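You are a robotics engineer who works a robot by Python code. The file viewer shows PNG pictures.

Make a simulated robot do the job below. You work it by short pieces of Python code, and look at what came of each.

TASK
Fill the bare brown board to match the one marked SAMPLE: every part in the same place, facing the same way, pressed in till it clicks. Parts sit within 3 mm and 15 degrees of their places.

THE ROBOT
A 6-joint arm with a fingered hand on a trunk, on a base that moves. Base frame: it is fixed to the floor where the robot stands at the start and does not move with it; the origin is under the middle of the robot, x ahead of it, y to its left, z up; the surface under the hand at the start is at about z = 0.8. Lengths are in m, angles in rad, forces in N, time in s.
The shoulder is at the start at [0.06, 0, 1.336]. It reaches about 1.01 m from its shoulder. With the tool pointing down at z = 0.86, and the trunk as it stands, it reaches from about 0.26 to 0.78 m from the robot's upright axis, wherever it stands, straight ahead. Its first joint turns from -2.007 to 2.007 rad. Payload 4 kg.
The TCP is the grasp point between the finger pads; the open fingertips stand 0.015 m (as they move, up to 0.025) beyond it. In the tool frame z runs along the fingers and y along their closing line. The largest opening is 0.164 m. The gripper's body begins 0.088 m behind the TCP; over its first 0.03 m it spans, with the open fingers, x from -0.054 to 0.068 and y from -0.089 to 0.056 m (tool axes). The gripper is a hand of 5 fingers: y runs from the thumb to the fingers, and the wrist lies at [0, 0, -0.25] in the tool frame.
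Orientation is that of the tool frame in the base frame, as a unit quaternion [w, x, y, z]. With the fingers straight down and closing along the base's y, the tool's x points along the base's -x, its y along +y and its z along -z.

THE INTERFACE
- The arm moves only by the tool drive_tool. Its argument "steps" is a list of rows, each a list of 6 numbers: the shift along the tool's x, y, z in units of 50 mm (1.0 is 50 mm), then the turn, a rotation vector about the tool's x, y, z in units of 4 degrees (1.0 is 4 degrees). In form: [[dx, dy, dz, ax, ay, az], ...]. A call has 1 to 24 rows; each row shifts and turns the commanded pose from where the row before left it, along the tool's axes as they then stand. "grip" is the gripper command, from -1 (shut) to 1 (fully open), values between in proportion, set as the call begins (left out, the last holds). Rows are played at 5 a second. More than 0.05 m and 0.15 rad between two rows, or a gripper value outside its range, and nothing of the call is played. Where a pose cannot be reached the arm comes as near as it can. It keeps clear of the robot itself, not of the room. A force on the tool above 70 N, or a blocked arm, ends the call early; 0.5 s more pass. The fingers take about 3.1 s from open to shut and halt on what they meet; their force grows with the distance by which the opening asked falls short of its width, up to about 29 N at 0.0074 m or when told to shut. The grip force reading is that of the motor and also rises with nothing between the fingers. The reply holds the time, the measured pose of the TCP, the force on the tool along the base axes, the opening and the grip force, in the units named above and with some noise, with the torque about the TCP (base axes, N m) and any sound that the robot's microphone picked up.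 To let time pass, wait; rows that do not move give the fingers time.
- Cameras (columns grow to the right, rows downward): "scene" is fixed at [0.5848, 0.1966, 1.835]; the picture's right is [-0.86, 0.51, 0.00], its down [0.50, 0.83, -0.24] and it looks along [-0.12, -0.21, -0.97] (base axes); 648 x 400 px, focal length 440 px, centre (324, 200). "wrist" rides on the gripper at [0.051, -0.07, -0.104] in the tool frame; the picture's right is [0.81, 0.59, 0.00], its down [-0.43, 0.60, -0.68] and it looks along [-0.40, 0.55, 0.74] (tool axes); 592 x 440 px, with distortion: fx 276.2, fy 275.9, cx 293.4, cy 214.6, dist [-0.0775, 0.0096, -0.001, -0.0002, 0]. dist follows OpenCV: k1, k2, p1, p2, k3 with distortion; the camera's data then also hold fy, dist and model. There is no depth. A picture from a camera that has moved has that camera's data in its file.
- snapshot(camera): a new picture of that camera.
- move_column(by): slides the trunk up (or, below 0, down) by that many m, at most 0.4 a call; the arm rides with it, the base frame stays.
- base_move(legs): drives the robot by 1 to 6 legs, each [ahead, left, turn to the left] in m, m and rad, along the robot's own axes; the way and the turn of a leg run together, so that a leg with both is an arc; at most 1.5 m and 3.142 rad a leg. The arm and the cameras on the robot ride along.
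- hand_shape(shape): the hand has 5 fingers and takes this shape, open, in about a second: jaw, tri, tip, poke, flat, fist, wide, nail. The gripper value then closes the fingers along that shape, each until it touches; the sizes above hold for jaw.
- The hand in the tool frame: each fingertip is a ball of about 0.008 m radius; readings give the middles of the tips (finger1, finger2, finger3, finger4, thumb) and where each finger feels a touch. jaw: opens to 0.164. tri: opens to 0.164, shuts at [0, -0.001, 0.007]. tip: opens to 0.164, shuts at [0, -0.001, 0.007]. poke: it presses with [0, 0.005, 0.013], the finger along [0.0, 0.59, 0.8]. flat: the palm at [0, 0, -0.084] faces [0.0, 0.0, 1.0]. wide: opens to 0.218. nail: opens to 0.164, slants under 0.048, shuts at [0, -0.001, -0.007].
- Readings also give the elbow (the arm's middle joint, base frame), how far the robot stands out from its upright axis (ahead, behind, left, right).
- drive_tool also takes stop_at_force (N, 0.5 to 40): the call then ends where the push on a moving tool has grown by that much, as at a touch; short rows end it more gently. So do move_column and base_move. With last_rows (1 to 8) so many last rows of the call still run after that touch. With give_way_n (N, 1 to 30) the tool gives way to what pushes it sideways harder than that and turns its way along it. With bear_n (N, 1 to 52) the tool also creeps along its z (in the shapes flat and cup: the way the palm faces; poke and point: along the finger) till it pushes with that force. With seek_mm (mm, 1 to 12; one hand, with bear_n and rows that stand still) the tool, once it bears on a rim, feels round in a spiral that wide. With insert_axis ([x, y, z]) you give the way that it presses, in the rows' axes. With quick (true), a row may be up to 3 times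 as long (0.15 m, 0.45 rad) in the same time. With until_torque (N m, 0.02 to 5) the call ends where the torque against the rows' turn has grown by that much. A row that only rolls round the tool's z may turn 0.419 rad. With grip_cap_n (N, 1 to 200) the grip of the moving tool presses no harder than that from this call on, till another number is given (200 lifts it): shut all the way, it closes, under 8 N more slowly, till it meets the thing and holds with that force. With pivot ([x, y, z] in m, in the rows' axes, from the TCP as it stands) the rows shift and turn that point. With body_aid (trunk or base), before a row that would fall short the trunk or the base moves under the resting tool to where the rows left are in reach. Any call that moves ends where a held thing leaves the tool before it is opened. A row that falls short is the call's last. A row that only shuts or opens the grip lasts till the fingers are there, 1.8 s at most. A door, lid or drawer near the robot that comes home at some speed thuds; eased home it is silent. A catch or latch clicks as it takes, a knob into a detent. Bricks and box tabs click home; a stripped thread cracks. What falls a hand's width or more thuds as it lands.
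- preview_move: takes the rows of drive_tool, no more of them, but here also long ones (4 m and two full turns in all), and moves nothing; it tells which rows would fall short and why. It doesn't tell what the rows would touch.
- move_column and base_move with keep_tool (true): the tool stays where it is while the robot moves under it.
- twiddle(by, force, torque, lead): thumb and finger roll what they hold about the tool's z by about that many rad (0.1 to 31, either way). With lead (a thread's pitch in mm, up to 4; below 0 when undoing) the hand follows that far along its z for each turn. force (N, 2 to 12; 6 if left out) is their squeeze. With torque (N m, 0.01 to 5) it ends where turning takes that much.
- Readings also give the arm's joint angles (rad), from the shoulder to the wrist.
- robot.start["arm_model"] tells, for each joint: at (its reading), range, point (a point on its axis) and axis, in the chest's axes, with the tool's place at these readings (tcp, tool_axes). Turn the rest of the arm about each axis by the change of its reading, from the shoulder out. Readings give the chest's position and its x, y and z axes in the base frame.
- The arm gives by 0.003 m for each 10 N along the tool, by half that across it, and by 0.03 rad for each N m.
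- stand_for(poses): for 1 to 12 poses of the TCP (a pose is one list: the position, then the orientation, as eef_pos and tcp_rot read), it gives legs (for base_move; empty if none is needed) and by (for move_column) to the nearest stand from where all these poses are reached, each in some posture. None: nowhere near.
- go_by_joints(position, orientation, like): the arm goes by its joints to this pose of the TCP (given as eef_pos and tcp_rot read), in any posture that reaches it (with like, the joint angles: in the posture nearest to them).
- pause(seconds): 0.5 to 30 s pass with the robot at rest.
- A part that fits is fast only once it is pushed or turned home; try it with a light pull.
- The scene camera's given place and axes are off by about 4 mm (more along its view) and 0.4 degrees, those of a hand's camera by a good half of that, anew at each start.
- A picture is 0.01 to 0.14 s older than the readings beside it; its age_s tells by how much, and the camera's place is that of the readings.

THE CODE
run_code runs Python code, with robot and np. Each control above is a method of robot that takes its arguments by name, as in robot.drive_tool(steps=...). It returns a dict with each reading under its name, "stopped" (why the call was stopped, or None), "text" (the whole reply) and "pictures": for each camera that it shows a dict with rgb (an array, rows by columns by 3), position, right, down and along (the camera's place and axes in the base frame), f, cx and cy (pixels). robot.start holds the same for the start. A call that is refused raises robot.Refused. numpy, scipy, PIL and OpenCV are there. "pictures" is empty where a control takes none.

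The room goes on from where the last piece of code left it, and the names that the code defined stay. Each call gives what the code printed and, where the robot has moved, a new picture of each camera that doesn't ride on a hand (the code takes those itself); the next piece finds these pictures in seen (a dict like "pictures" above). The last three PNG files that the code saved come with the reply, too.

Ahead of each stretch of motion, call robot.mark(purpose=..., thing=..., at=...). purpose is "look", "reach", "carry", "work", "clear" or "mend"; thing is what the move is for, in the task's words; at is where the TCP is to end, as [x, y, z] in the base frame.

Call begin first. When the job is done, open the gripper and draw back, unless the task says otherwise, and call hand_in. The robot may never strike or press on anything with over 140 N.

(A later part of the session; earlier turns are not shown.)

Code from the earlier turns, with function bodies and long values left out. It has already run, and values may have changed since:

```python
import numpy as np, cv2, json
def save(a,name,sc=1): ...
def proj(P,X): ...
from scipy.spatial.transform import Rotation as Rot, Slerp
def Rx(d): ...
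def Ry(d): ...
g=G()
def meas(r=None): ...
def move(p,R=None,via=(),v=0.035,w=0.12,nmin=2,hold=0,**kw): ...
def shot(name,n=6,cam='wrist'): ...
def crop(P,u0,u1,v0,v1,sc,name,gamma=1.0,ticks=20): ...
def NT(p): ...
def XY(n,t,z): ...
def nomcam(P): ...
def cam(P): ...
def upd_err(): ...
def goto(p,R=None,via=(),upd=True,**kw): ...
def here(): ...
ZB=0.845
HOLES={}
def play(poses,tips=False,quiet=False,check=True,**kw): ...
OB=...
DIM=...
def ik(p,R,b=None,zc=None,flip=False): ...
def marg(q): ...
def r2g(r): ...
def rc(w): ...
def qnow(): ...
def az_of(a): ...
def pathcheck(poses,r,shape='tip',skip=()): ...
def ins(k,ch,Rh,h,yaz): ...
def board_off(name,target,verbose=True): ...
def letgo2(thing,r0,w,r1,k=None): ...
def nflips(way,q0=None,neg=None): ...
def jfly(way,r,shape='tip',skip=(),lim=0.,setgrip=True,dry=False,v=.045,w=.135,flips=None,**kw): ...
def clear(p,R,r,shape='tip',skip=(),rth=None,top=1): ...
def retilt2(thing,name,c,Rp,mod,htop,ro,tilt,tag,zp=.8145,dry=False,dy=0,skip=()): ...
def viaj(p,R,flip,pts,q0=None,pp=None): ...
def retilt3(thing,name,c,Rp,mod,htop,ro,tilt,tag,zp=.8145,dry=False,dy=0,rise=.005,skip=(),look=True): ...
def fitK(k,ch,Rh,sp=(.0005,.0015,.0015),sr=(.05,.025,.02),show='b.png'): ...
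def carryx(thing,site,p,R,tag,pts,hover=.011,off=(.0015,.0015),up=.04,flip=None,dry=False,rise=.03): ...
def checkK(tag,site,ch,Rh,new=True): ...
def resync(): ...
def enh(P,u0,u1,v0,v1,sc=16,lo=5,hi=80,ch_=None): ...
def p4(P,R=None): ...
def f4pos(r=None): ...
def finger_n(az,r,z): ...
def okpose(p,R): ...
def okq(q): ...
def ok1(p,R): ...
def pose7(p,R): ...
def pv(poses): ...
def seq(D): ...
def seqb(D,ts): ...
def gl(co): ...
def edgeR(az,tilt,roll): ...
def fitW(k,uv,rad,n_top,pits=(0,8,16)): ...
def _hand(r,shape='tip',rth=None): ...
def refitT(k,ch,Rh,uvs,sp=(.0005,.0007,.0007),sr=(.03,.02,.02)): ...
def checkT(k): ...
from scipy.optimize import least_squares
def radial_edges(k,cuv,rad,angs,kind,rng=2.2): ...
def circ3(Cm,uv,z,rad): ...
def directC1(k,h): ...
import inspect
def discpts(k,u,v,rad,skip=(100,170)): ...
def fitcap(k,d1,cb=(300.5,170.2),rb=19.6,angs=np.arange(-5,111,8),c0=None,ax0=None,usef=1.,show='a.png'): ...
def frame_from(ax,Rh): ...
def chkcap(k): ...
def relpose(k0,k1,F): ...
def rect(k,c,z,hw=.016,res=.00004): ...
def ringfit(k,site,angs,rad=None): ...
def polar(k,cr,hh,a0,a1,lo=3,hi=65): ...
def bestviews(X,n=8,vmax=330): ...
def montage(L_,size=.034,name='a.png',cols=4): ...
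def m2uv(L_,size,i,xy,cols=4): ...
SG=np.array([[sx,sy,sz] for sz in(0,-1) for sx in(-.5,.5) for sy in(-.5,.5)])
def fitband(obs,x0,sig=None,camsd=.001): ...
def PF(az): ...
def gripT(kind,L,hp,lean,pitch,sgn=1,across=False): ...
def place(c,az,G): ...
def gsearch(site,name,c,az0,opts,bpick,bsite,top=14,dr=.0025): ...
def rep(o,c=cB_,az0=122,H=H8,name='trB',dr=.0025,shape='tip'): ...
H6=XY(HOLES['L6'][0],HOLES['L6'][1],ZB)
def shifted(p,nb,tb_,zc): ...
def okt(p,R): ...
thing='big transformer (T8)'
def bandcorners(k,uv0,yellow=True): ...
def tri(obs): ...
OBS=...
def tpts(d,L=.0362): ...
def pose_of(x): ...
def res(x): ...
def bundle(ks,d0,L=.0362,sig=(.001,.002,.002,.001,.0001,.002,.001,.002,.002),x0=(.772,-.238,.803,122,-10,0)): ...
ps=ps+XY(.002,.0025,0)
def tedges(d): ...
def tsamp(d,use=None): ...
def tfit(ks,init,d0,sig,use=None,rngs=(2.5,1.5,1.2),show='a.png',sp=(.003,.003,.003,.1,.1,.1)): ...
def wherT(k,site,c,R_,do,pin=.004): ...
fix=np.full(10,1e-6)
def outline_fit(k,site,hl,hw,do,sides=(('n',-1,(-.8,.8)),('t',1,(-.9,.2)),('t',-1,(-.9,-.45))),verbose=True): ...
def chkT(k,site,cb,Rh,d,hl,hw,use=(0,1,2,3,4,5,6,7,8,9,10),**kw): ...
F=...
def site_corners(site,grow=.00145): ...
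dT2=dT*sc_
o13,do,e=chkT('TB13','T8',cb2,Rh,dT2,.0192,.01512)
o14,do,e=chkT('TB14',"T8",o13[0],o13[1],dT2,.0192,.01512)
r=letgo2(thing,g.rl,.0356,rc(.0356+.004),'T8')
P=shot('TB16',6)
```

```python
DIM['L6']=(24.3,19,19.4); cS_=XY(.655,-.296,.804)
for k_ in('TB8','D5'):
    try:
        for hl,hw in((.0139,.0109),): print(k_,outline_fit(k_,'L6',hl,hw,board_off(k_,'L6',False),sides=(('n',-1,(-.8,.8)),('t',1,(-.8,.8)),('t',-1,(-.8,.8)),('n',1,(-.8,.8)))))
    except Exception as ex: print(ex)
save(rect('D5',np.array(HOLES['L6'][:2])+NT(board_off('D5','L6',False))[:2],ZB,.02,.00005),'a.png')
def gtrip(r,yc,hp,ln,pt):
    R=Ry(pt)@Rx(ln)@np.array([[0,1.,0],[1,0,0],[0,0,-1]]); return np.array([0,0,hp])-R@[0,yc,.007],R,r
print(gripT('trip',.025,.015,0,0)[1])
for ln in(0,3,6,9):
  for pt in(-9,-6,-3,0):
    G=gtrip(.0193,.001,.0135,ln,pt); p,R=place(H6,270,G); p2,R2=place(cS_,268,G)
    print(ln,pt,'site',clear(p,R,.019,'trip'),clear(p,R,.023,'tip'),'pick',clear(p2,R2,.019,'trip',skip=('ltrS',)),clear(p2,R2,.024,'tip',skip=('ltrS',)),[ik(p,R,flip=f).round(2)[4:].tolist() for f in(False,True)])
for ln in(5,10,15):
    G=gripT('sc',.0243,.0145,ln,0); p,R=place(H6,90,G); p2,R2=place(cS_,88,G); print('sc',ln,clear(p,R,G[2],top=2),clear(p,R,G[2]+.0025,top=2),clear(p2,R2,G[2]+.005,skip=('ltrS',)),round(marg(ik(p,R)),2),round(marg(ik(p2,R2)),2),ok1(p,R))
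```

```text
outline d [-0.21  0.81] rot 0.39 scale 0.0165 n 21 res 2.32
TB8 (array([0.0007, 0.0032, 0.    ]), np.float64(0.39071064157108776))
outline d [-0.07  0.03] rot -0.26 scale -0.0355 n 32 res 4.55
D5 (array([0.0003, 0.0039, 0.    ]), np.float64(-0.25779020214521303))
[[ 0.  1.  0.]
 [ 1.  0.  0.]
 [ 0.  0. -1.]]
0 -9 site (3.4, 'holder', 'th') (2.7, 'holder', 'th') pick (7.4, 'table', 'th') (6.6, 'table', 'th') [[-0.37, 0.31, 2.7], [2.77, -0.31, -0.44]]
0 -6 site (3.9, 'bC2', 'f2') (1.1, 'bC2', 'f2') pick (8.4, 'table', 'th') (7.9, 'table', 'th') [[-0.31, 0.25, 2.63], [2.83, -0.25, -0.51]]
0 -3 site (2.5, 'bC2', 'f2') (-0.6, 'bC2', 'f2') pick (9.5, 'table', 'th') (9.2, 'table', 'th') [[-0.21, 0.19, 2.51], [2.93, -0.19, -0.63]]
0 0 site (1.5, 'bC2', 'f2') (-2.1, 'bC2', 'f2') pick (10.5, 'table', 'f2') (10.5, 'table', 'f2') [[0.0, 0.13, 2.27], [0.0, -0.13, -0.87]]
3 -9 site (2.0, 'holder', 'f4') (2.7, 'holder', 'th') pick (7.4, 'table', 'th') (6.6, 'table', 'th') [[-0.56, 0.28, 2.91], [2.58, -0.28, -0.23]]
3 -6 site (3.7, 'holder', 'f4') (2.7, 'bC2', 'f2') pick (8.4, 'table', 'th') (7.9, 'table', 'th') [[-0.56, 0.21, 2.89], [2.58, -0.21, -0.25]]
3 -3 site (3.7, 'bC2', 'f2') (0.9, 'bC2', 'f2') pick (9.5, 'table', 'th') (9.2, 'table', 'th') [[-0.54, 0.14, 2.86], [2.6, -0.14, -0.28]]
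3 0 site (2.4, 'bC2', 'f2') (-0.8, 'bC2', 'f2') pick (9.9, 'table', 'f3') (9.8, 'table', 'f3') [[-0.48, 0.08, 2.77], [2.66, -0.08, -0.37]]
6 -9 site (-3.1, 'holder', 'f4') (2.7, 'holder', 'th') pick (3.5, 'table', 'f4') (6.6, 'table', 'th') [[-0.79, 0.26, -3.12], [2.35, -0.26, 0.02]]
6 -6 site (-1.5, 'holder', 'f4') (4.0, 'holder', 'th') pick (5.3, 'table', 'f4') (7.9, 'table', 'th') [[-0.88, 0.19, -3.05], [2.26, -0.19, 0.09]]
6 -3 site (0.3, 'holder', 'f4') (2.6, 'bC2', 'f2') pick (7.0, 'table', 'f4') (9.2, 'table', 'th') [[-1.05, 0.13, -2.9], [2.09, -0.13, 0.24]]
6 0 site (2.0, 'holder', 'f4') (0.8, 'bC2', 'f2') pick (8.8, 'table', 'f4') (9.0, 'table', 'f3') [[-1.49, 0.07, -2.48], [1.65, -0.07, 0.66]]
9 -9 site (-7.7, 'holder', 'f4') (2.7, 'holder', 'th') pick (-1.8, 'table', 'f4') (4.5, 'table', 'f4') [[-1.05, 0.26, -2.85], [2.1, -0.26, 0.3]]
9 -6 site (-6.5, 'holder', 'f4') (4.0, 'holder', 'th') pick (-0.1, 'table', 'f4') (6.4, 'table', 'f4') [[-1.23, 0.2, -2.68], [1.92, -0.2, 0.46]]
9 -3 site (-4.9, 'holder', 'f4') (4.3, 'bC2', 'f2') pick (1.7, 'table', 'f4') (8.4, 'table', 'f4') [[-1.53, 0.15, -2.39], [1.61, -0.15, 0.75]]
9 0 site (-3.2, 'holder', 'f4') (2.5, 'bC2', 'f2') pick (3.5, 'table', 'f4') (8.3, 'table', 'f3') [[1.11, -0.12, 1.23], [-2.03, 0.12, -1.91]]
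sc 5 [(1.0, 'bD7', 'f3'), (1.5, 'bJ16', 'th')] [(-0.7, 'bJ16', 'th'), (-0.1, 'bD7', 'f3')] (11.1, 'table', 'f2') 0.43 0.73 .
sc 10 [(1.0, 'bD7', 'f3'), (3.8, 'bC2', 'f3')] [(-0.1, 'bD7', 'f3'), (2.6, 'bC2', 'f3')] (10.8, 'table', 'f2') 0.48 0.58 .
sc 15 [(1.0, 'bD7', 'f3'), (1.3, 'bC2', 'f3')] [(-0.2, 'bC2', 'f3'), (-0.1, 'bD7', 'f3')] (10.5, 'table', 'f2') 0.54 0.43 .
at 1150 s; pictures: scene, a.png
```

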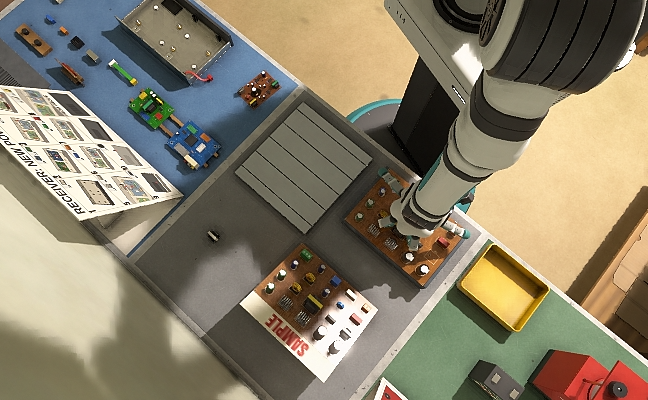

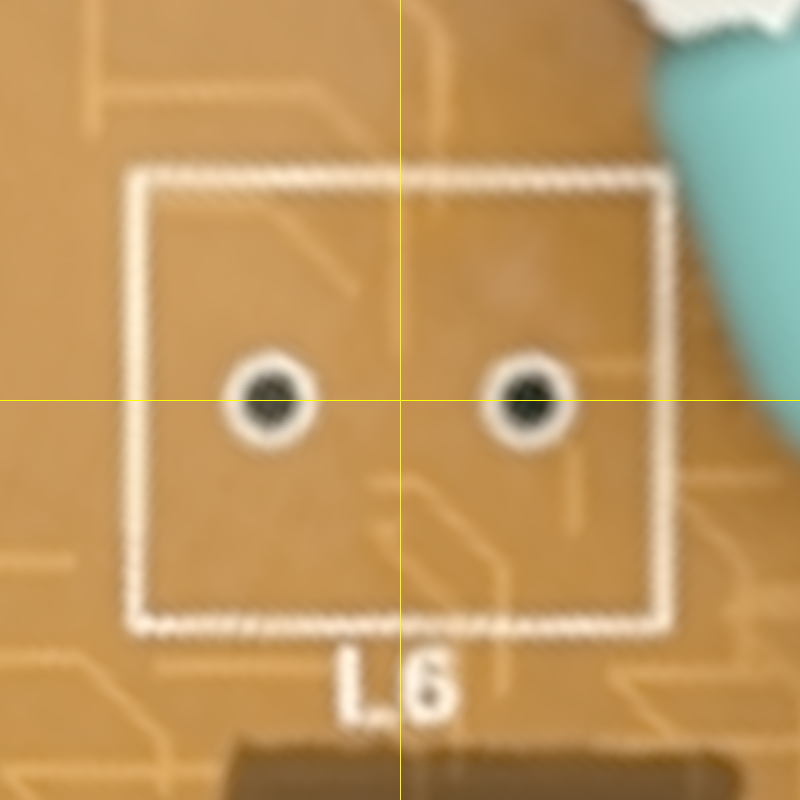

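```python
DIM['L6']=(23.6,19.4,19.4)
GS=gtrip(.0193,.001,.0132,3,-6); pS,RS=place(cS_,268,GS)
robot.mark(purpose='clear',thing=thing,at=list(here()+[0,0,.03]))
p0=here(); r=goto(p0+[0,0,.03],via=[(p0+[0,0,.012],g.R)],v=.009); print('POP' if 'pop' in r['text'] else 'no pop')
thing='small transformer (L6)'; resync()
hov=pS+[0,0,.04]
w2,f2_=viaj(hov,RS,False,[(.12,XY(.37,-.0,.945)),(.55,XY(.50,-.2,.945)),(.88,XY(.635,-.295,.895))])
way=w2+[(hov,RS)]; fl=nflips(way); print(fl); g.r0=.047
ps_=jfly(way,.0245,flips=fl,dry=True,v=.04); g.r0=None; print(np.array([NT(p) for p,_ in ps_]).round(3)); print(g.Qr.round(2)[::3])
```

```text
t 1151.0 ntz [0.3288 0.0268 0.9076] err [ 0.4  1.4 -1.1] deg [-0.2  0.1 -0.3] F [-0.1, -0.3, 0.1] w 0.0786 gf 0.1 stop 
no pop
[False, False, False, False]
clearance 23.1 ('ltrS', 'th') 15 / 16
every row is in reach
fingertips at the last pose, as now bent (base frame): [[0.811, -0.013, 0.878], [0.75, -0.109, 0.863], [0.699, -0.125, 0.861], [0.597, -0.075, 0.863], [0.701, -0.035, 0.854]] 16
[[ 0.335  0.02   0.921]
 [ 0.347  0.007  0.946]
 [ 0.364 -0.013  0.954]
 [ 0.381 -0.037  0.954]
 [ 0.399 -0.061  0.954]
 [ 0.419 -0.087  0.954]
 [ 0.439 -0.114  0.954]
 [ 0.461 -0.143  0.953]
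 [ 0.485 -0.173  0.952]
 [ 0.513 -0.197  0.944]
 [ 0.544 -0.217  0.933]
 [ 0.575 -0.237  0.922]
 [ 0.605 -0.257  0.91 ]
 [ 0.635 -0.276  0.896]
 [ 0.648 -0.289  0.874]
 [ 0.655 -0.294  0.864]]
[[-0.77  0.7   0.    2.32  0.26  0.28  0.23]
 [-0.57  0.6   0.    2.33  0.17  0.32  0.48]
 [-0.34  0.64  0.    2.21  0.09  0.37  0.72]
 [-0.17  0.75  0.    2.   -0.    0.42  1.  ]
 [-0.11  0.95  0.    1.67 -0.1   0.47  1.29]
 [-0.09  1.15  0.    1.41 -0.19  0.52  1.53]]
at 1151 s; pictures: scene
```

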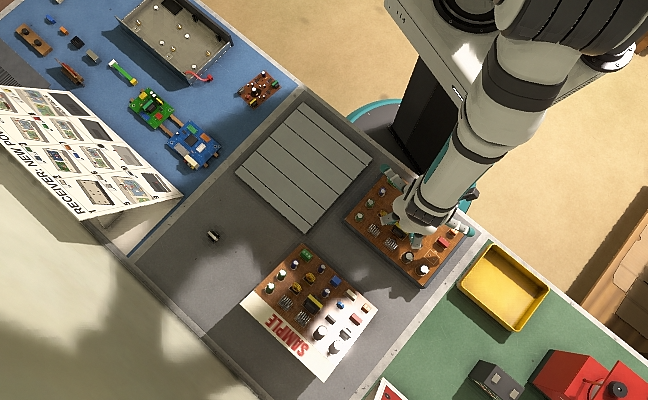

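```python
robot.mark(purpose='reach',thing=thing,at=list(pS)); g.r0=.047
r=jfly(way,.025,flips=fl,v=.036,grip_cap_n=4); g.r0=None
P=shot('TS1',12); u,v=proj(cam('TS1'),cS_+[0,0,.01]).round().astype(int); a=crop(P,u-36,u+36,v-36,v+36,12,None,.6,10)
X=cS_+[0,0,.0194]+(SG*[.0237,.0056,.0194])@PF(88).T
for q in proj(cam('TS1'),X): cv2.circle(a,tuple(((q-[u-36,v-36]+.5)*12).astype(int).tolist()),3,(255,0,0),-1)
save(a,'a.png'); save(enh(dict(rgb=P['avg']),u-36,u+36,v-36,v+36,12,1,60),'b.png'); print(u,v,r['fingertips'])
```

```text
clearance 23.3 ('ltrS', 'th') 16 / 17
t 1154.9 ntz [ 0.6557 -0.2957  0.8653] err [ 1.4 -1.1  1.3] deg [ 0.  -0.1  0. ] F [-0.7, 0.2, -0.4] w 0.033 gf 0.0 stop 
285 140 [[0.1135, -0.0358, -0.0106], [0.0152, 0.0213, 0.0058], [-0.0135, 0.0201, 0.0065], [-0.1115, -0.0365, -0.0092], [0.0002, -0.0249, 0.0065]]
at 1155 s; pictures: scene, a.png, b.png
```

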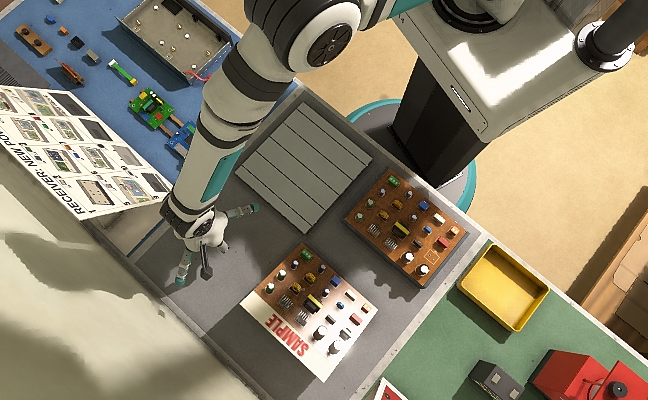

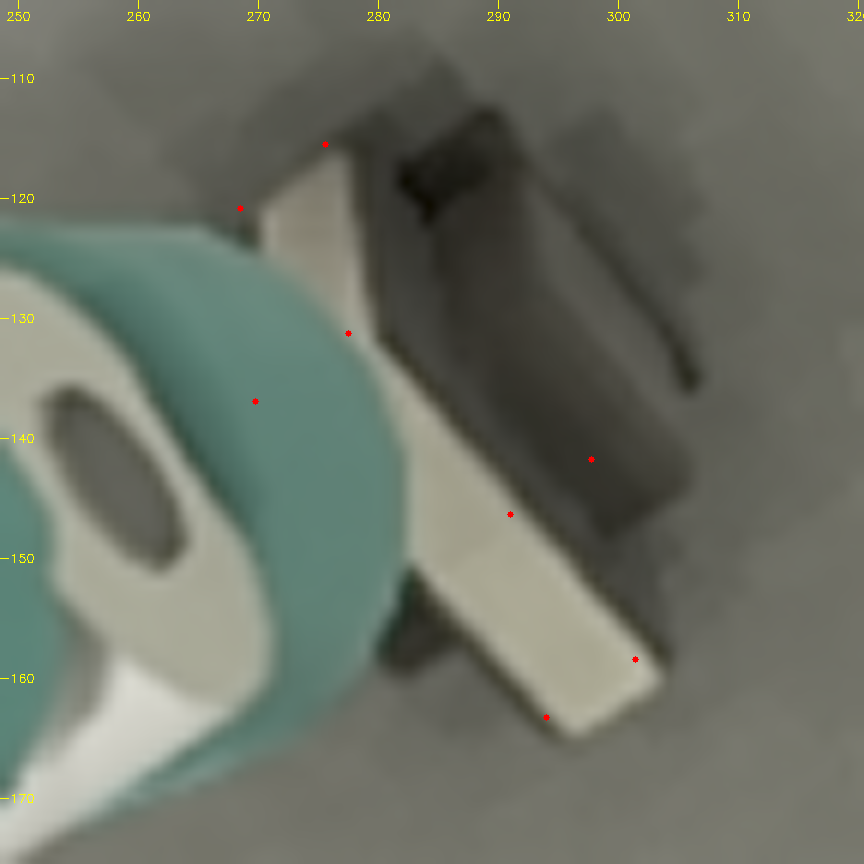

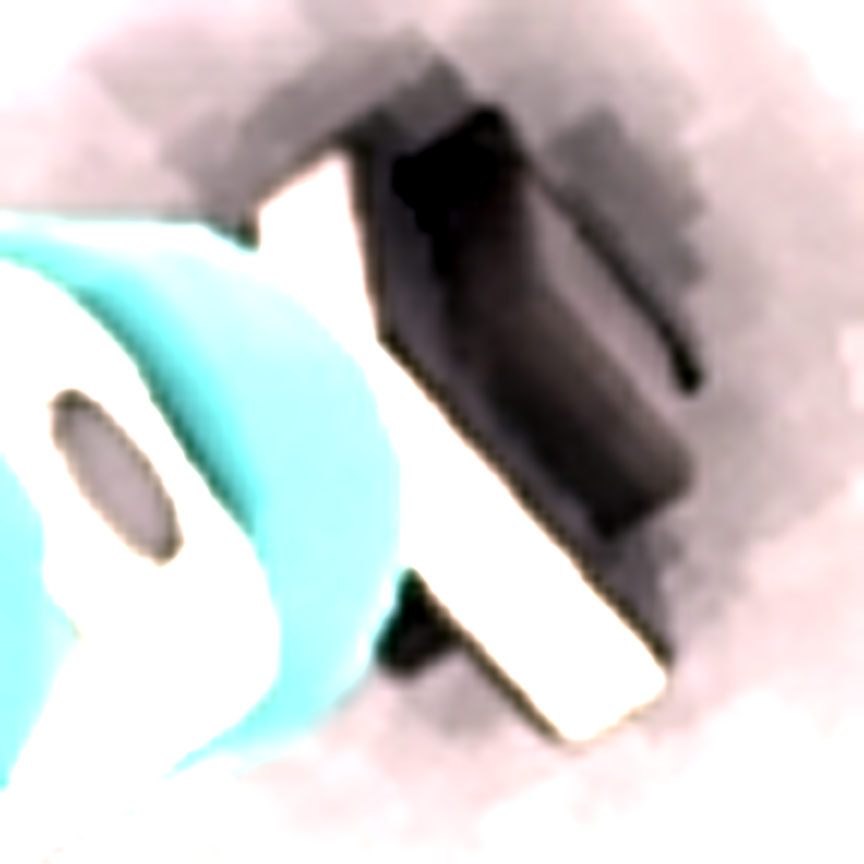

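```python
tedges_big=tedges
def tedges(d):
    L,b,H,fl,fw,cl,cw,cz,ct,Lc=d
    return [((-L/2,b/2,H),(L/2,b/2,H),10),((L*.05,-b/2,H),(L/2,-b/2,H),6),((L/2,-b/2,H),(L/2,b/2,H),4),((-L/2,b/2,0),(-L/2,b/2,H*.9),6),((-L/2,-b/2,0),(-L/2,b/2,0),4),((-L/2,-b/2,0),(-L/2,-b/2,H*.2),2),
            ((-fl/2,fw/2,0),(fl/2,fw/2,0),10),((-fl/2,fw/2,0),(-fl/2,ct/2,0),4),((cl/2,ct/2,cz),(cl/2,cw/2,cz),3),((cl/2,-ct/2-.002,cz),(cl/2,-cw/2,cz),2),((-cl/2,cw/2,cz),(cl/2,cw/2,cz),5)]
OBS['TS1']=[((.5,.5,1),(304.2,160)),((.5,-.5,1),(296,165.6)),((-.5,.5,1),(279.6,131.6)),((-.5,.5,0),(277.6,115.3)),((-.5,-.5,0),(269.8,120.8))]
C_=cam('TS1')
def res(x):
    c,R_=pose_of(x[:6]); P_=np.array([o[0] for o in OBS['TS1']])*[.02375,x[6],x[7]]; uv=np.array([o[1] for o in OBS['TS1']])
    fl_=np.array([[-x[8]/2,.00975,0],[x[8]/2,.00975,0]]); 
    return np.r_[(proj(C_,c+P_@R_.T)-uv).ravel()/.4,(proj(C_,c+fl_@R_.T)-[(289.8,112),(307,135.8)]).ravel()/.6,(x[6]-.0056)/.0004,(x[7]-.02)/.0007,(x[8]-.0186)/.001,(x[2]-.8038)/.0012,x[4]/2,x[5]/1]
s=least_squares(res,[.655,-.296,.804,268,0,0,.0056,.02,.0186],x_scale=[1e-3]*3+[1]*3+[1e-3]*3); print(s.x.round(4),s.cost)
c1,R1=pose_of(s.x[:6]); n_=nomcam(g.pics['TS1']); ini={'TS1':(n_['Rt'].T@(c1-n_['pt']),n_['Rt'].T@R1)}
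dS0=np.array([.02375,s.x[6],s.x[7],s.x[8],.0195,.0138,.0185,.0148,.0075,.0235])
dS,PS=tfit(['TS1'],ini,dS0,np.array([1e-5,.0003,.0005,.0005,.0002,.001,.0005,.001,.0003,1e-5]),rngs=(1.5,1.2),sp=(.001,.001,.001,.02,.02,.02))
c1=n_['pt']+n_['Rt']@PS['TS1'][0]; R1=n_['Rt']@PS['TS1'][1]; print(NT(c1),az_of(R1[:,0]),np.degrees(NT(R1[:,2])[:2]))
```

```text
[  0.6562  -0.2961   0.8061 267.2453  -0.5288  -1.1879   0.0059   0.0205   0.0194] 9.502561989744747
{'L': 23.75, 'b': 5.6, 'H': 20.5, 'fl': 18.82, 'fw': 19.23, 'cl': 14.28, 'cw': 19.39, 'cz': 14.62, 'ct': 7.5, 'Lc': 23.5} [0.01 0.12 0.35 0.27 0.31 0.83 0.35 0.74 0.3  0.01]
TS1 base [-2.95 -6.05 58.59] axis [ 0.085  0.081 -0.993] x [-0.014  0.997  0.08 ] sd [0.29 0.27 0.79] [0.9 0.5 0.4] n 56
[ 0.6559 -0.296   0.8063] -92.63201744444302 [1.8795 1.4834]
at 1155 s; pictures: a.png
```

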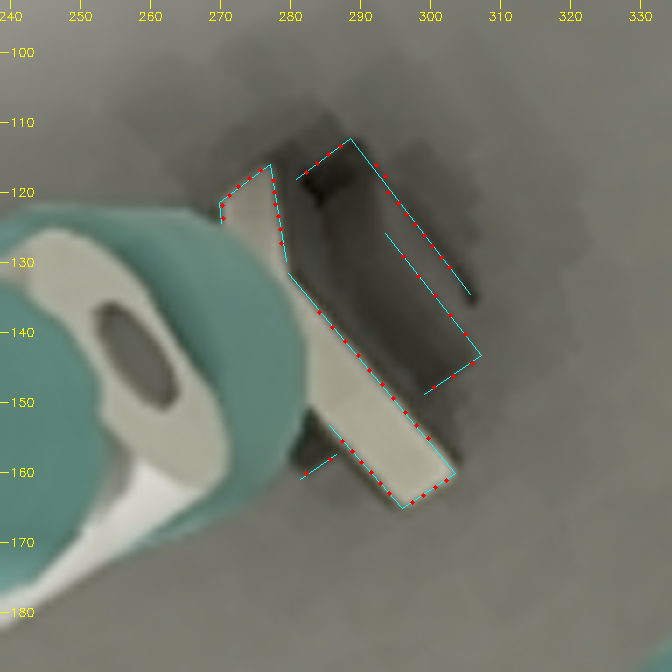

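```python
cS_=XY(.6554,-.2962,.8045); pS,RS=place(cS_,267.6,GS)
r=goto(pS,RS,via=[(pS+[0,0,.02],RS)],v=.012,stop_at_force=2.,hold=1)
P=shot('TS2',12); n_=nomcam(g.pics['TS2']); Rw=PF(267.4); ini={'TS2':(n_['Rt'].T@(cS_-n_['pt']),n_['Rt'].T@Rw)}; print(ini['TS2'][0])
_,o=tfit(['TS2'],ini,dS,fix,use=[0,1,2,3,4,6,7,8,10],rngs=(3,2,1.2),sp=(.0015,.0015,.0015,.02,.02,.02),show='b.png'); print(r['fingertips'])
crop(P,265,345,145,235,10,'a.png',.6,10); c_,R_=o['TS2']; print('at pinch height',((c_+R_[:,2]*.0132)*1e3).round(1))
```

```text
t 1156.9 ntz [ 0.6553 -0.2931  0.8233] err [-0.3  1.3 -1.2] deg [ 0.  -0.1  0.4] F [0.2, 0.3, 0.2] w 0.033 gf 0.0 stop 
[-0.0008  0.001   0.019 ]
TS2 base [-1.21  0.68 20.26] axis [ 0.09   0.098 -0.991] x [-0.017  0.995  0.097] sd [0.16 0.27 0.37] [0.9 0.3 0.3] n 48
[[0.1135, -0.0358, -0.0106], [0.0152, 0.0213, 0.0058], [-0.0135, 0.0201, 0.0065], [-0.1115, -0.0365, -0.0092], [0.0002, -0.0249, 0.0065]]
at pinch height [-0.   2.   7.2]
at 1157 s; pictures: scene, b.png, a.png
```

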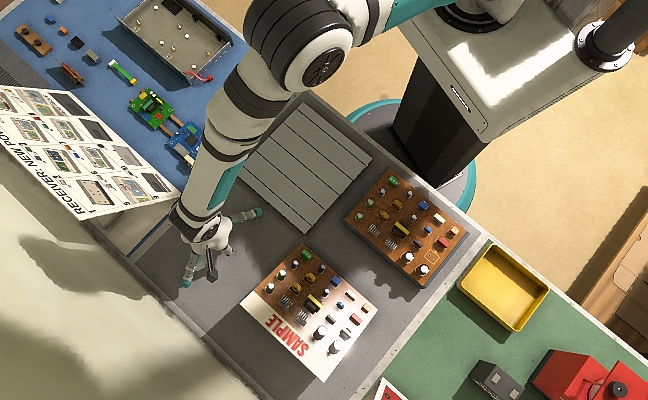

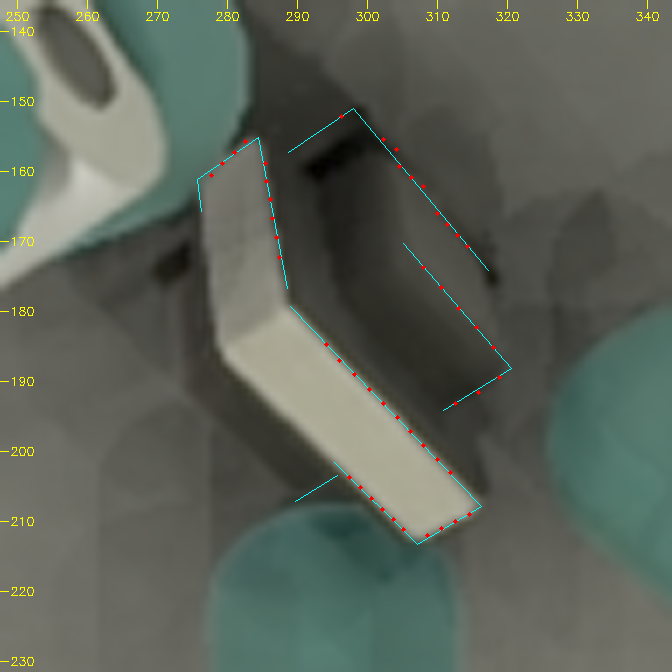

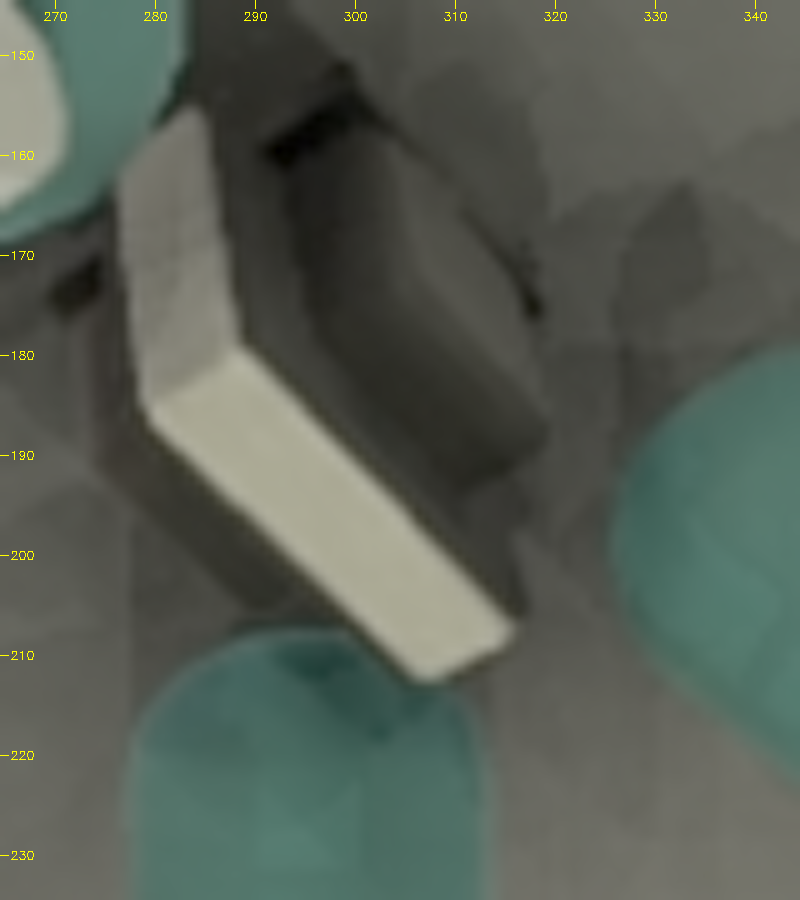

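```python
r=play([(g.p,g.R)]*6,grip=r2g(.0145),grip_cap_n=4); print(r['fingertips'])
P=shot('TS3',12); crop(P,265,345,145,235,10,'a.png',.6,10);
```

```text
t 1159.0 ntz [ 0.6548 -0.2931  0.8237] err [-0.4 -0.1  0.4] deg [ 0.  -0.1  0.4] F [0.1, -0.7, 1.0] w 0.0192 gf 4.3 stop 
    mean force: [-0.03, -0.02, 0.33]
    touch: [-, [0.0076, 0.0094, 0.0059], [-0.0067, 0.0099, 0.0071], -, [0.0002, -0.0127, 0.0072]]
[[0.0978, -0.0322, 0.0002], [0.011, 0.0135, 0.0075], [-0.0114, 0.0149, 0.0069], [-0.0988, -0.0324, -0.0003], [0.0003, -0.0176, 0.0055]]
at 1159 s; pictures: scene, a.png
```

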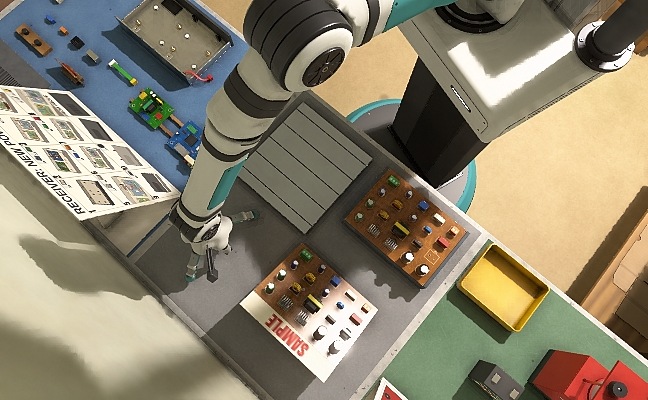

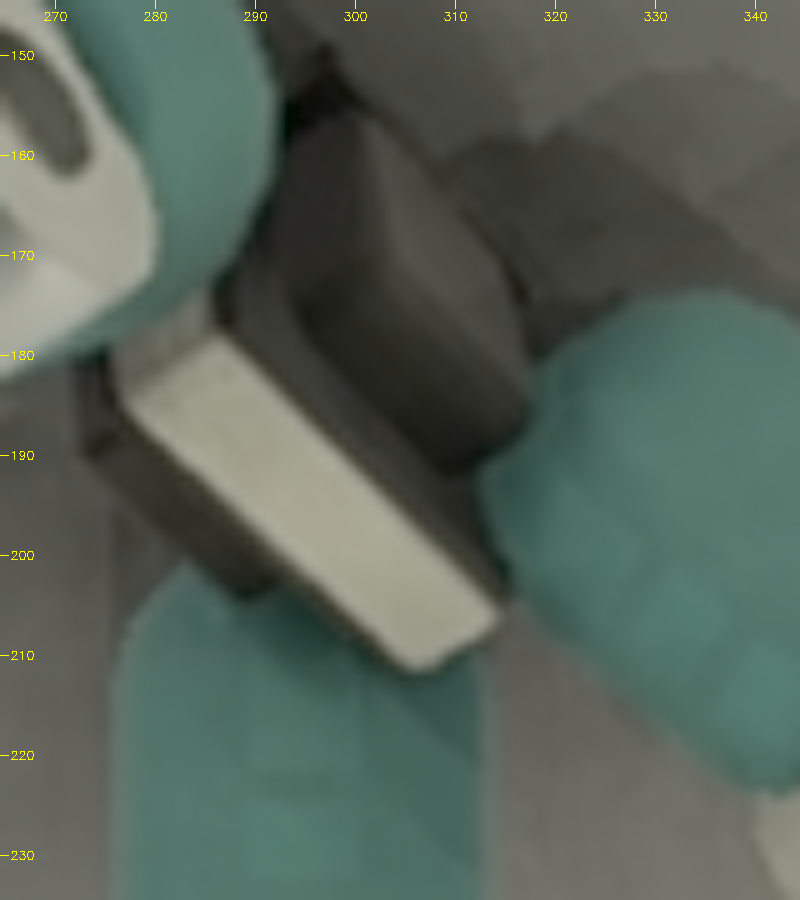

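```python
OB.pop('ltrS',None); robot.mark(purpose='carry',thing=thing,at=list(XY(.364,.12,.865)))
upd_err(); r=goto(here()+XY(-.004,.002,.035),via=[(here()+[0,0,.008],g.R)],v=.012,hold=2); print(r['fingertips'])
P=shot('TS4',20); crop(P,265,345,140,230,10,'a.png',.55,10)
def tedges(d):
    L,b,H,fl,fw,cl,cw,cz,ct,Lc=d
    return [((-L/2,b/2,H),(L/2,b/2,H),10),((-L/2,-b/2,H),(L/2,-b/2,H),10),((L/2,-b/2,H),(L/2,b/2,H),5),((-L/2,-b/2,H),(-L/2,b/2,H),5),
            ((-L/2,b/2,0),(-L/2,b/2,H*.9),6),((-L/2,-b/2,0),(-L/2,b/2,0),4),((-L/2,-b/2,0),(-L/2,-b/2,H*.9),6),
            ((-fl/2,fw/2,0),(fl/2,fw/2,0),10),((-fl/2,fw/2,0),(-fl/2,ct/2,0),4),((cl/2,ct/2,cz),(cl/2,cw/2,cz),3),((cl/2,-ct/2-.002,cz),(cl/2,-cw/2,cz),2),((-cl/2,cw/2,cz),(cl/2,cw/2,cz),5),((-cl/2,-cw/2,cz),(cl/2,-cw/2,cz),6)]
save(enh(dict(rgb=P['avg']),265,335,140,220,11,1,55),'b.png')
```

```text
t 1160.5 ntz [ 0.6517 -0.2916  0.8588] err [ 0.9 -0.2  0.1] deg [ 0.  -0.1  0.4] F [0.1, 0.2, 0.5] w 0.0194 gf 4.1 stop 
    mean force: [-0.05, -0.1, 0.21]
    touch: [-, [0.008, 0.0089, 0.006], [-0.0071, 0.0102, 0.007], -, [0.0001, -0.0115, 0.0068]]
[[0.0978, -0.0322, 0.0002], [0.011, 0.0135, 0.0075], [-0.0114, 0.0149, 0.0069], [-0.0987, -0.0318, 0.0007], [0.0003, -0.0176, 0.0055]]
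at 1161 s; pictures: scene, a.png, b.png
```

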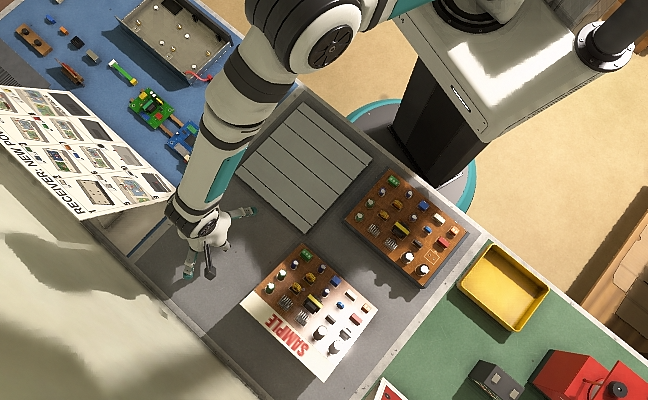

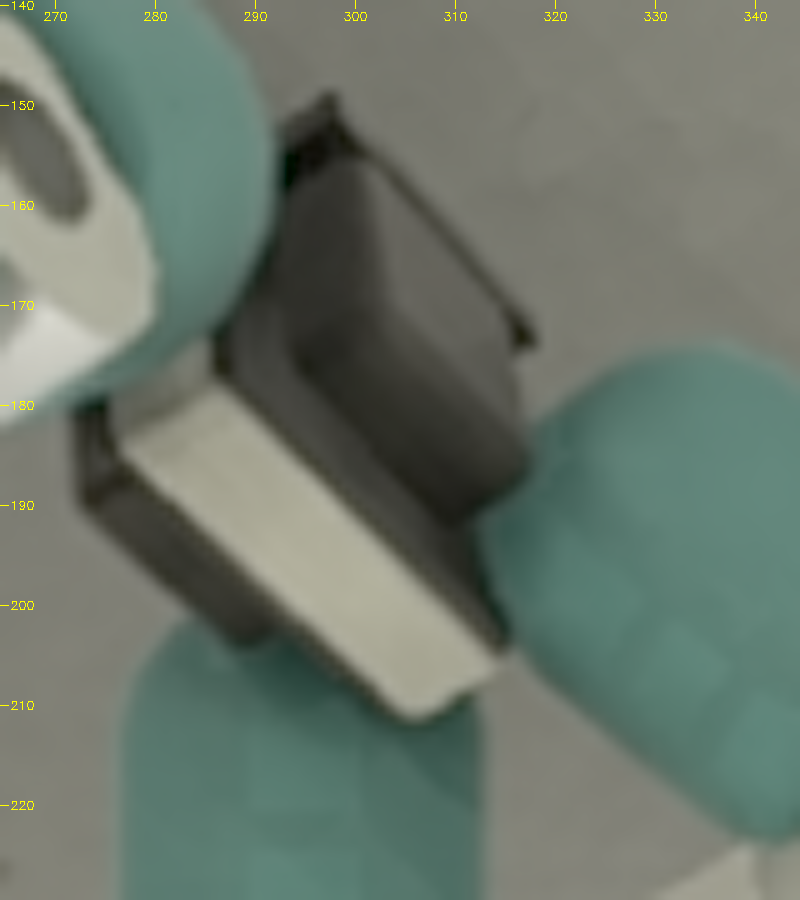

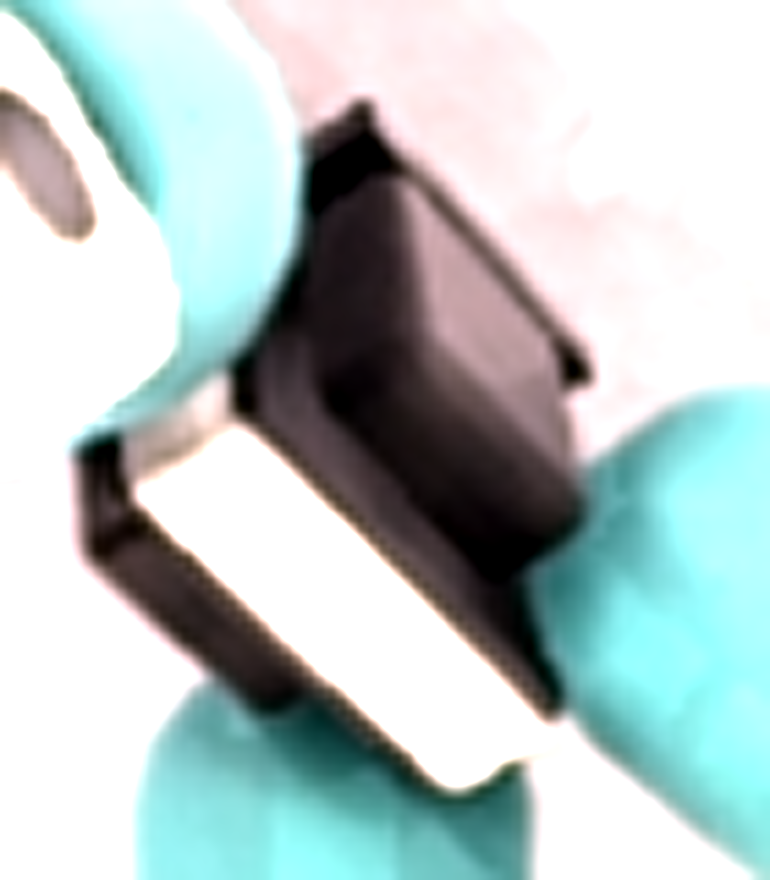

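```python
src=inspect.getsource(tfit).replace('use=None,','use=None,useK=None,').replace("            data.append((ok,","            if useK: ok&=np.isin(I_,useK[k_])\n            data.append((ok,").replace('ims[-3:]','ims[-2:]'); exec(src)
ini={'TS2':o['TS2'],'TS4':(o['TS2'][0]+[-.0003,-.0014,0],o['TS2'][1])}
uK={'TS2':[0,1,2,3,4,5,6,9,11,12],'TS4':[0,1,2,3,7,8,10,11,12]}
dS2,PS=tfit(['TS2','TS4'],ini,dS,np.array([1e-5,.0003,.0005,.0005,.0002,.001,.0004,.001,.0003,1e-5]),useK=uK,rngs=(2,1.3,1.),sp=(.001,.001,.001,.03,.03,.03))
cb,Rh=PS['TS4']; print('end face at pinch',((cb+Rh@[-.01175,0,.012])*1e3).round(1))
HS=dS2[2]; g.rf=0.; ps,R=ins('L6',cb+Rh[:,2]*HS/2,Rh,HS,-90)
for sh,r_ in(('trip',.0185),('trip2',.0185),('tip',.022)): print(sh,clear(ps,R,r_,sh,top=3))
print([(ik(ps,R,flip=f).round(2),round(marg(ik(ps,R,flip=f)),2)) for f in(False,True)],qnow())
```

```text
{'L': 23.75, 'b': 5.72, 'H': 20.55, 'fl': 18.07, 'fw': 19.71, 'cl': 14.71, 'cw': 19.21, 'cz': 14.55, 'ct': 7.5, 'Lc': 23.5} [0.01 0.06 0.27 0.51 0.44 0.34 0.12 0.28 0.3  0.01]
TS2 base [-0.79  0.65 20.4 ] axis [ 0.066  0.098 -0.993] x [0.002 0.995 0.099] sd [0.28 0.33 0.61] [0.4 0.5 0.4] n 60
TS4 base [-0.4  -1.38 19.62] axis [ 0.053  0.114 -0.992] x [0.003 0.993 0.114] sd [0.36 0.48 0.68] [0.5 0.7 0.4] n 56
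end face at pinch [  0.2 -11.7   6.4]
ins yaz -90.5 tilt -6.5 roll 3.1 pinch h 12.7
trip [(2.6, 'holder', 'f4'), (5.0, 'bC2', 'f2'), (8.1, 'bD7', 'f2')]
trip2 [(1.3, 'holder', 'f4'), (5.0, 'bC2', 'f2'), (8.1, 'bD7', 'f2')]
tip [(2.7, 'bC2', 'f2'), (3.2, 'holder', 'th'), (6.7, 'bD7', 'f2')]
[(array([-1.09,  0.91,  0.  ,  2.09, -0.57,  0.22,  2.92]), np.float64(0.09)), (array([-1.09,  0.91,  0.  ,  2.09,  2.57, -0.22, -0.23]), np.float64(0.29))] [-0.0893  1.1573  0.      1.4133 -0.1927  0.5081  1.5511]
at 1161 s; pictures: a.png
```

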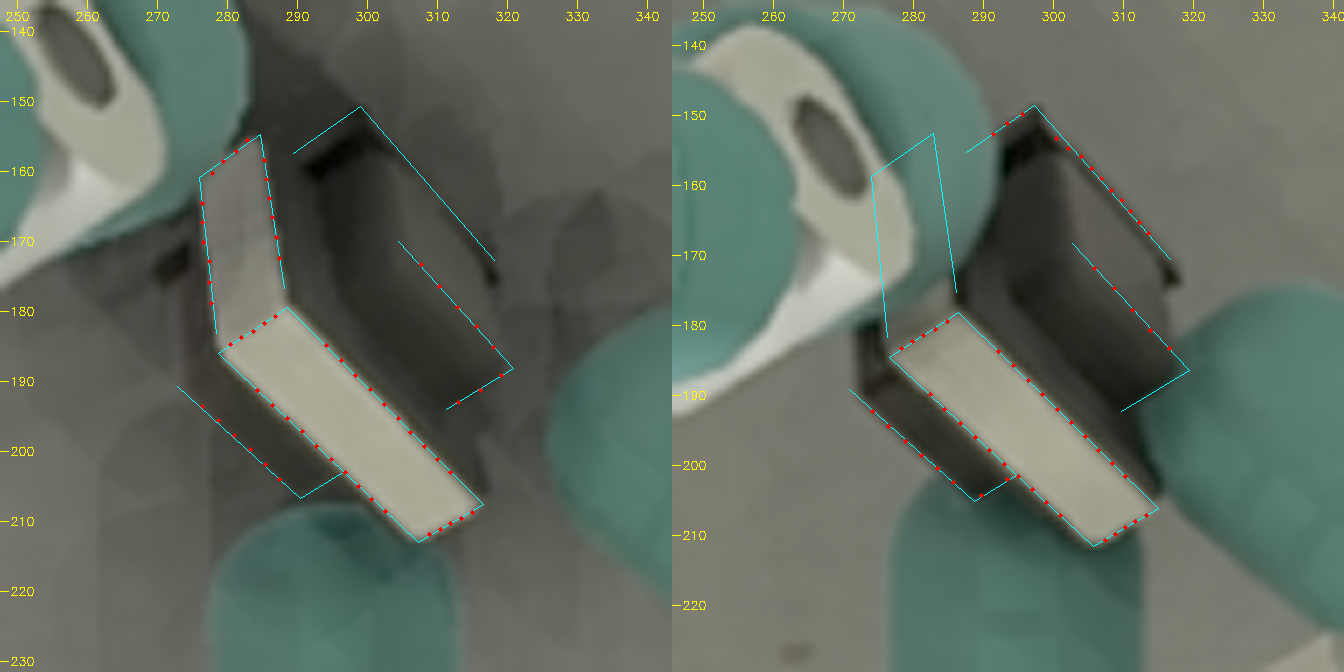

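```python
cb=cb+Rh[:,0]*.0003; Rh=Rot.from_matrix([PS['TS2'][1],PS['TS4'][1]]).mean().as_matrix()
ps,R=ins('L6',cb+Rh[:,2]*HS/2,Rh,HS,-90); ps=ps+XY(.0018,.0025,0); hv=ps+[0,0,.055]
resync()
w2,f2_=viaj(hv,R,False,[(.12,XY(.63,-.30,.90)),(.5,XY(.45,-.17,.955)),(.85,XY(.37,.04,.95))])
way=w2+[(hv,R),(ps+[0,0,.035],R),(ps+[0,0,.016],R)]; fl=nflips(way); print(fl)
ps_=jfly(way,.0185,'trip',flips=fl,dry=True,v=.032,w=.1); print(np.array([NT(p) for p,_ in ps_]).round(3)); print(g.Qr.round(2)[::3],g.Qr[-1].round(2)); print(pathcheck([(p-[0,0,.012],R_) for p,R_ in ps_[:-3]],.0185,'trip2'))
print(pv(ps_[:24]), ok1(ps,R))
```

```text
ins yaz -90.5 tilt -6.1 roll 3.4 pinch h 12.7
[False, False, False, False, False, False]
clearance 9.1 ('bC1', 'f2') 20 / 21
every row is in reach
fingertips at the last pose, as now bent (base frame): [[0.394, 0.288, 0.884], [0.325, 0.217, 0.876], [0.304, 0.21, 0.875], [0.207, 0.229, 0.871], [0.305, 0.245, 0.873]] 21
[[ 0.646 -0.288  0.871]
 [ 0.636 -0.282  0.895]
 [ 0.615 -0.267  0.91 ]
 [ 0.591 -0.249  0.918]
 [ 0.566 -0.231  0.926]
 [ 0.542 -0.213  0.933]
 [ 0.517 -0.195  0.941]
 [ 0.492 -0.177  0.948]
 [ 0.468 -0.158  0.955]
 [ 0.45  -0.133  0.958]
 [ 0.437 -0.105  0.958]
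 [ 0.426 -0.076  0.957]
 [ 0.414 -0.047  0.957]
 [ 0.402 -0.018  0.956]
 [ 0.39   0.011  0.955]
 [ 0.378  0.04   0.955]
 [ 0.369  0.069  0.949]
 [ 0.366  0.096  0.934]
 [ 0.363  0.12   0.915]
 [ 0.363  0.12   0.892]
 [ 0.363  0.12   0.881]]
[[-0.09  1.11  0.    1.46 -0.2   0.5   1.58]
 [-0.15  0.91  0.    1.74 -0.24  0.46  1.8 ]
 [-0.24  0.76  0.    1.99 -0.28  0.42  1.99]
 [-0.39  0.64  0.    2.2  -0.31  0.39  2.19]
 [-0.64  0.62  0.    2.26 -0.35  0.36  2.36]
 [-0.9   0.62  0.    2.28 -0.38  0.33  2.54]
 [-1.09  0.76  0.    2.16 -0.44  0.28  2.78]] [-1.09  0.86  0.    2.11 -0.53  0.23  2.88]
((30.6, 'bC2', 'f2'), 17)
ok .
at 1161 s; pictures: scene
```

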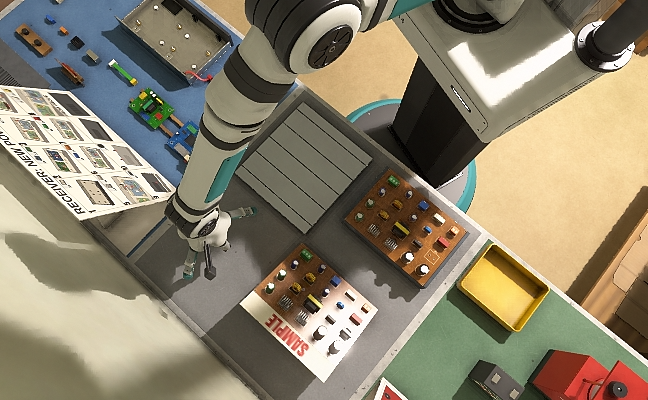

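```python
robot.mark(purpose='carry',thing=thing,at=list(ps))
r=jfly(way,.0185,'trip',flips=fl,v=.028,w=.1,setgrip=False)
P=shot('TS5',16); do=board_off('TS5','L6'); crop(P,260,350,120,225,9,'a.png',.6,10); crop(P,0,592,0,440,2,'b.png',.7,40); print(r['fingertips'],NT(meas()[0]-ps)*1e3)
```

```text
clearance 9.1 ('bC1', 'f2') 23 / 24
t 1165.7 ntz [0.365  0.1231 0.8814] err [1.  3.5 0.7] deg [-0.   0.4 -0.4] F [0.2, -0.1, -0.5] w 0.0189 gf 3.9 stop 
    touch: [-, [0.008, 0.0098, 0.0078], [-0.0074, 0.0101, 0.0067], -, [-0.0011, -0.013, 0.0073]]
Traceback (most recent call last):
  File "code624", line 3, in <module>
    P=shot('TS5',16); do=board_off('TS5','L6'); crop(P,260,350,120,225,9,'a.png',.6,10); crop(P,0,592,0,440,2,'b.png',.7,40); print(r['fingertips'],NT(meas()[0]-ps)*1e3)
                         ~~~~~~~~~^^^^^^^^^^^^
  File "code127", line 12, in board_off
    o=np.array([x[2] for x in out]); dd=np.linalg.norm(o[:,None]-o[None],axis=2); ok=dd[(dd<.0011).sum(1).argmax()]<.0013
                                        ~~~~~~~~~~~~~~^^^^^^^^^^^^^^^^^^^^^^^^^^
numpy.exceptions.AxisError: axis 2 is out of bounds for array of dimension 2
at 1166 s; pictures: scene
```

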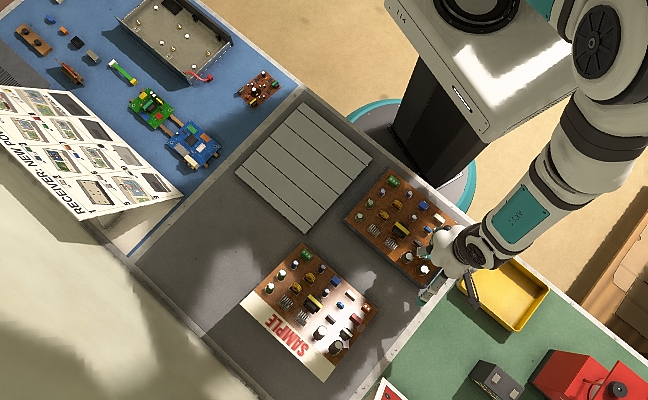

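```python
P=g.pics['TS5']; crop(P,260,350,120,225,9,'a.png',.6,10); crop(P,0,592,0,440,2,'b.png',.7,40); print(r['fingertips'],NT(meas()[0]-ps)*1e3)
C_=cam('TS5'); print([proj(C_,XY(HOLES['L6'][0]+i*.01117+.0018,HOLES['L6'][1]+j*.01317+.0025,ZB)).round(1) for i in(1,-1) for j in(1,-1)])
```

```text
[[0.0978, -0.0322, 0.0002], [0.0119, 0.0151, 0.0068], [-0.0114, 0.0149, 0.0069], [-0.0987, -0.0318, 0.0007], [0.0003, -0.0176, 0.0055]] [ 1.9935  3.047  16.7492]
[array([292. , 131.3]), array([318.3, 161.8]), array([260.8, 154.1]), array([288.7, 181.1])]
at 1166 s; pictures: a.png, b.png
```

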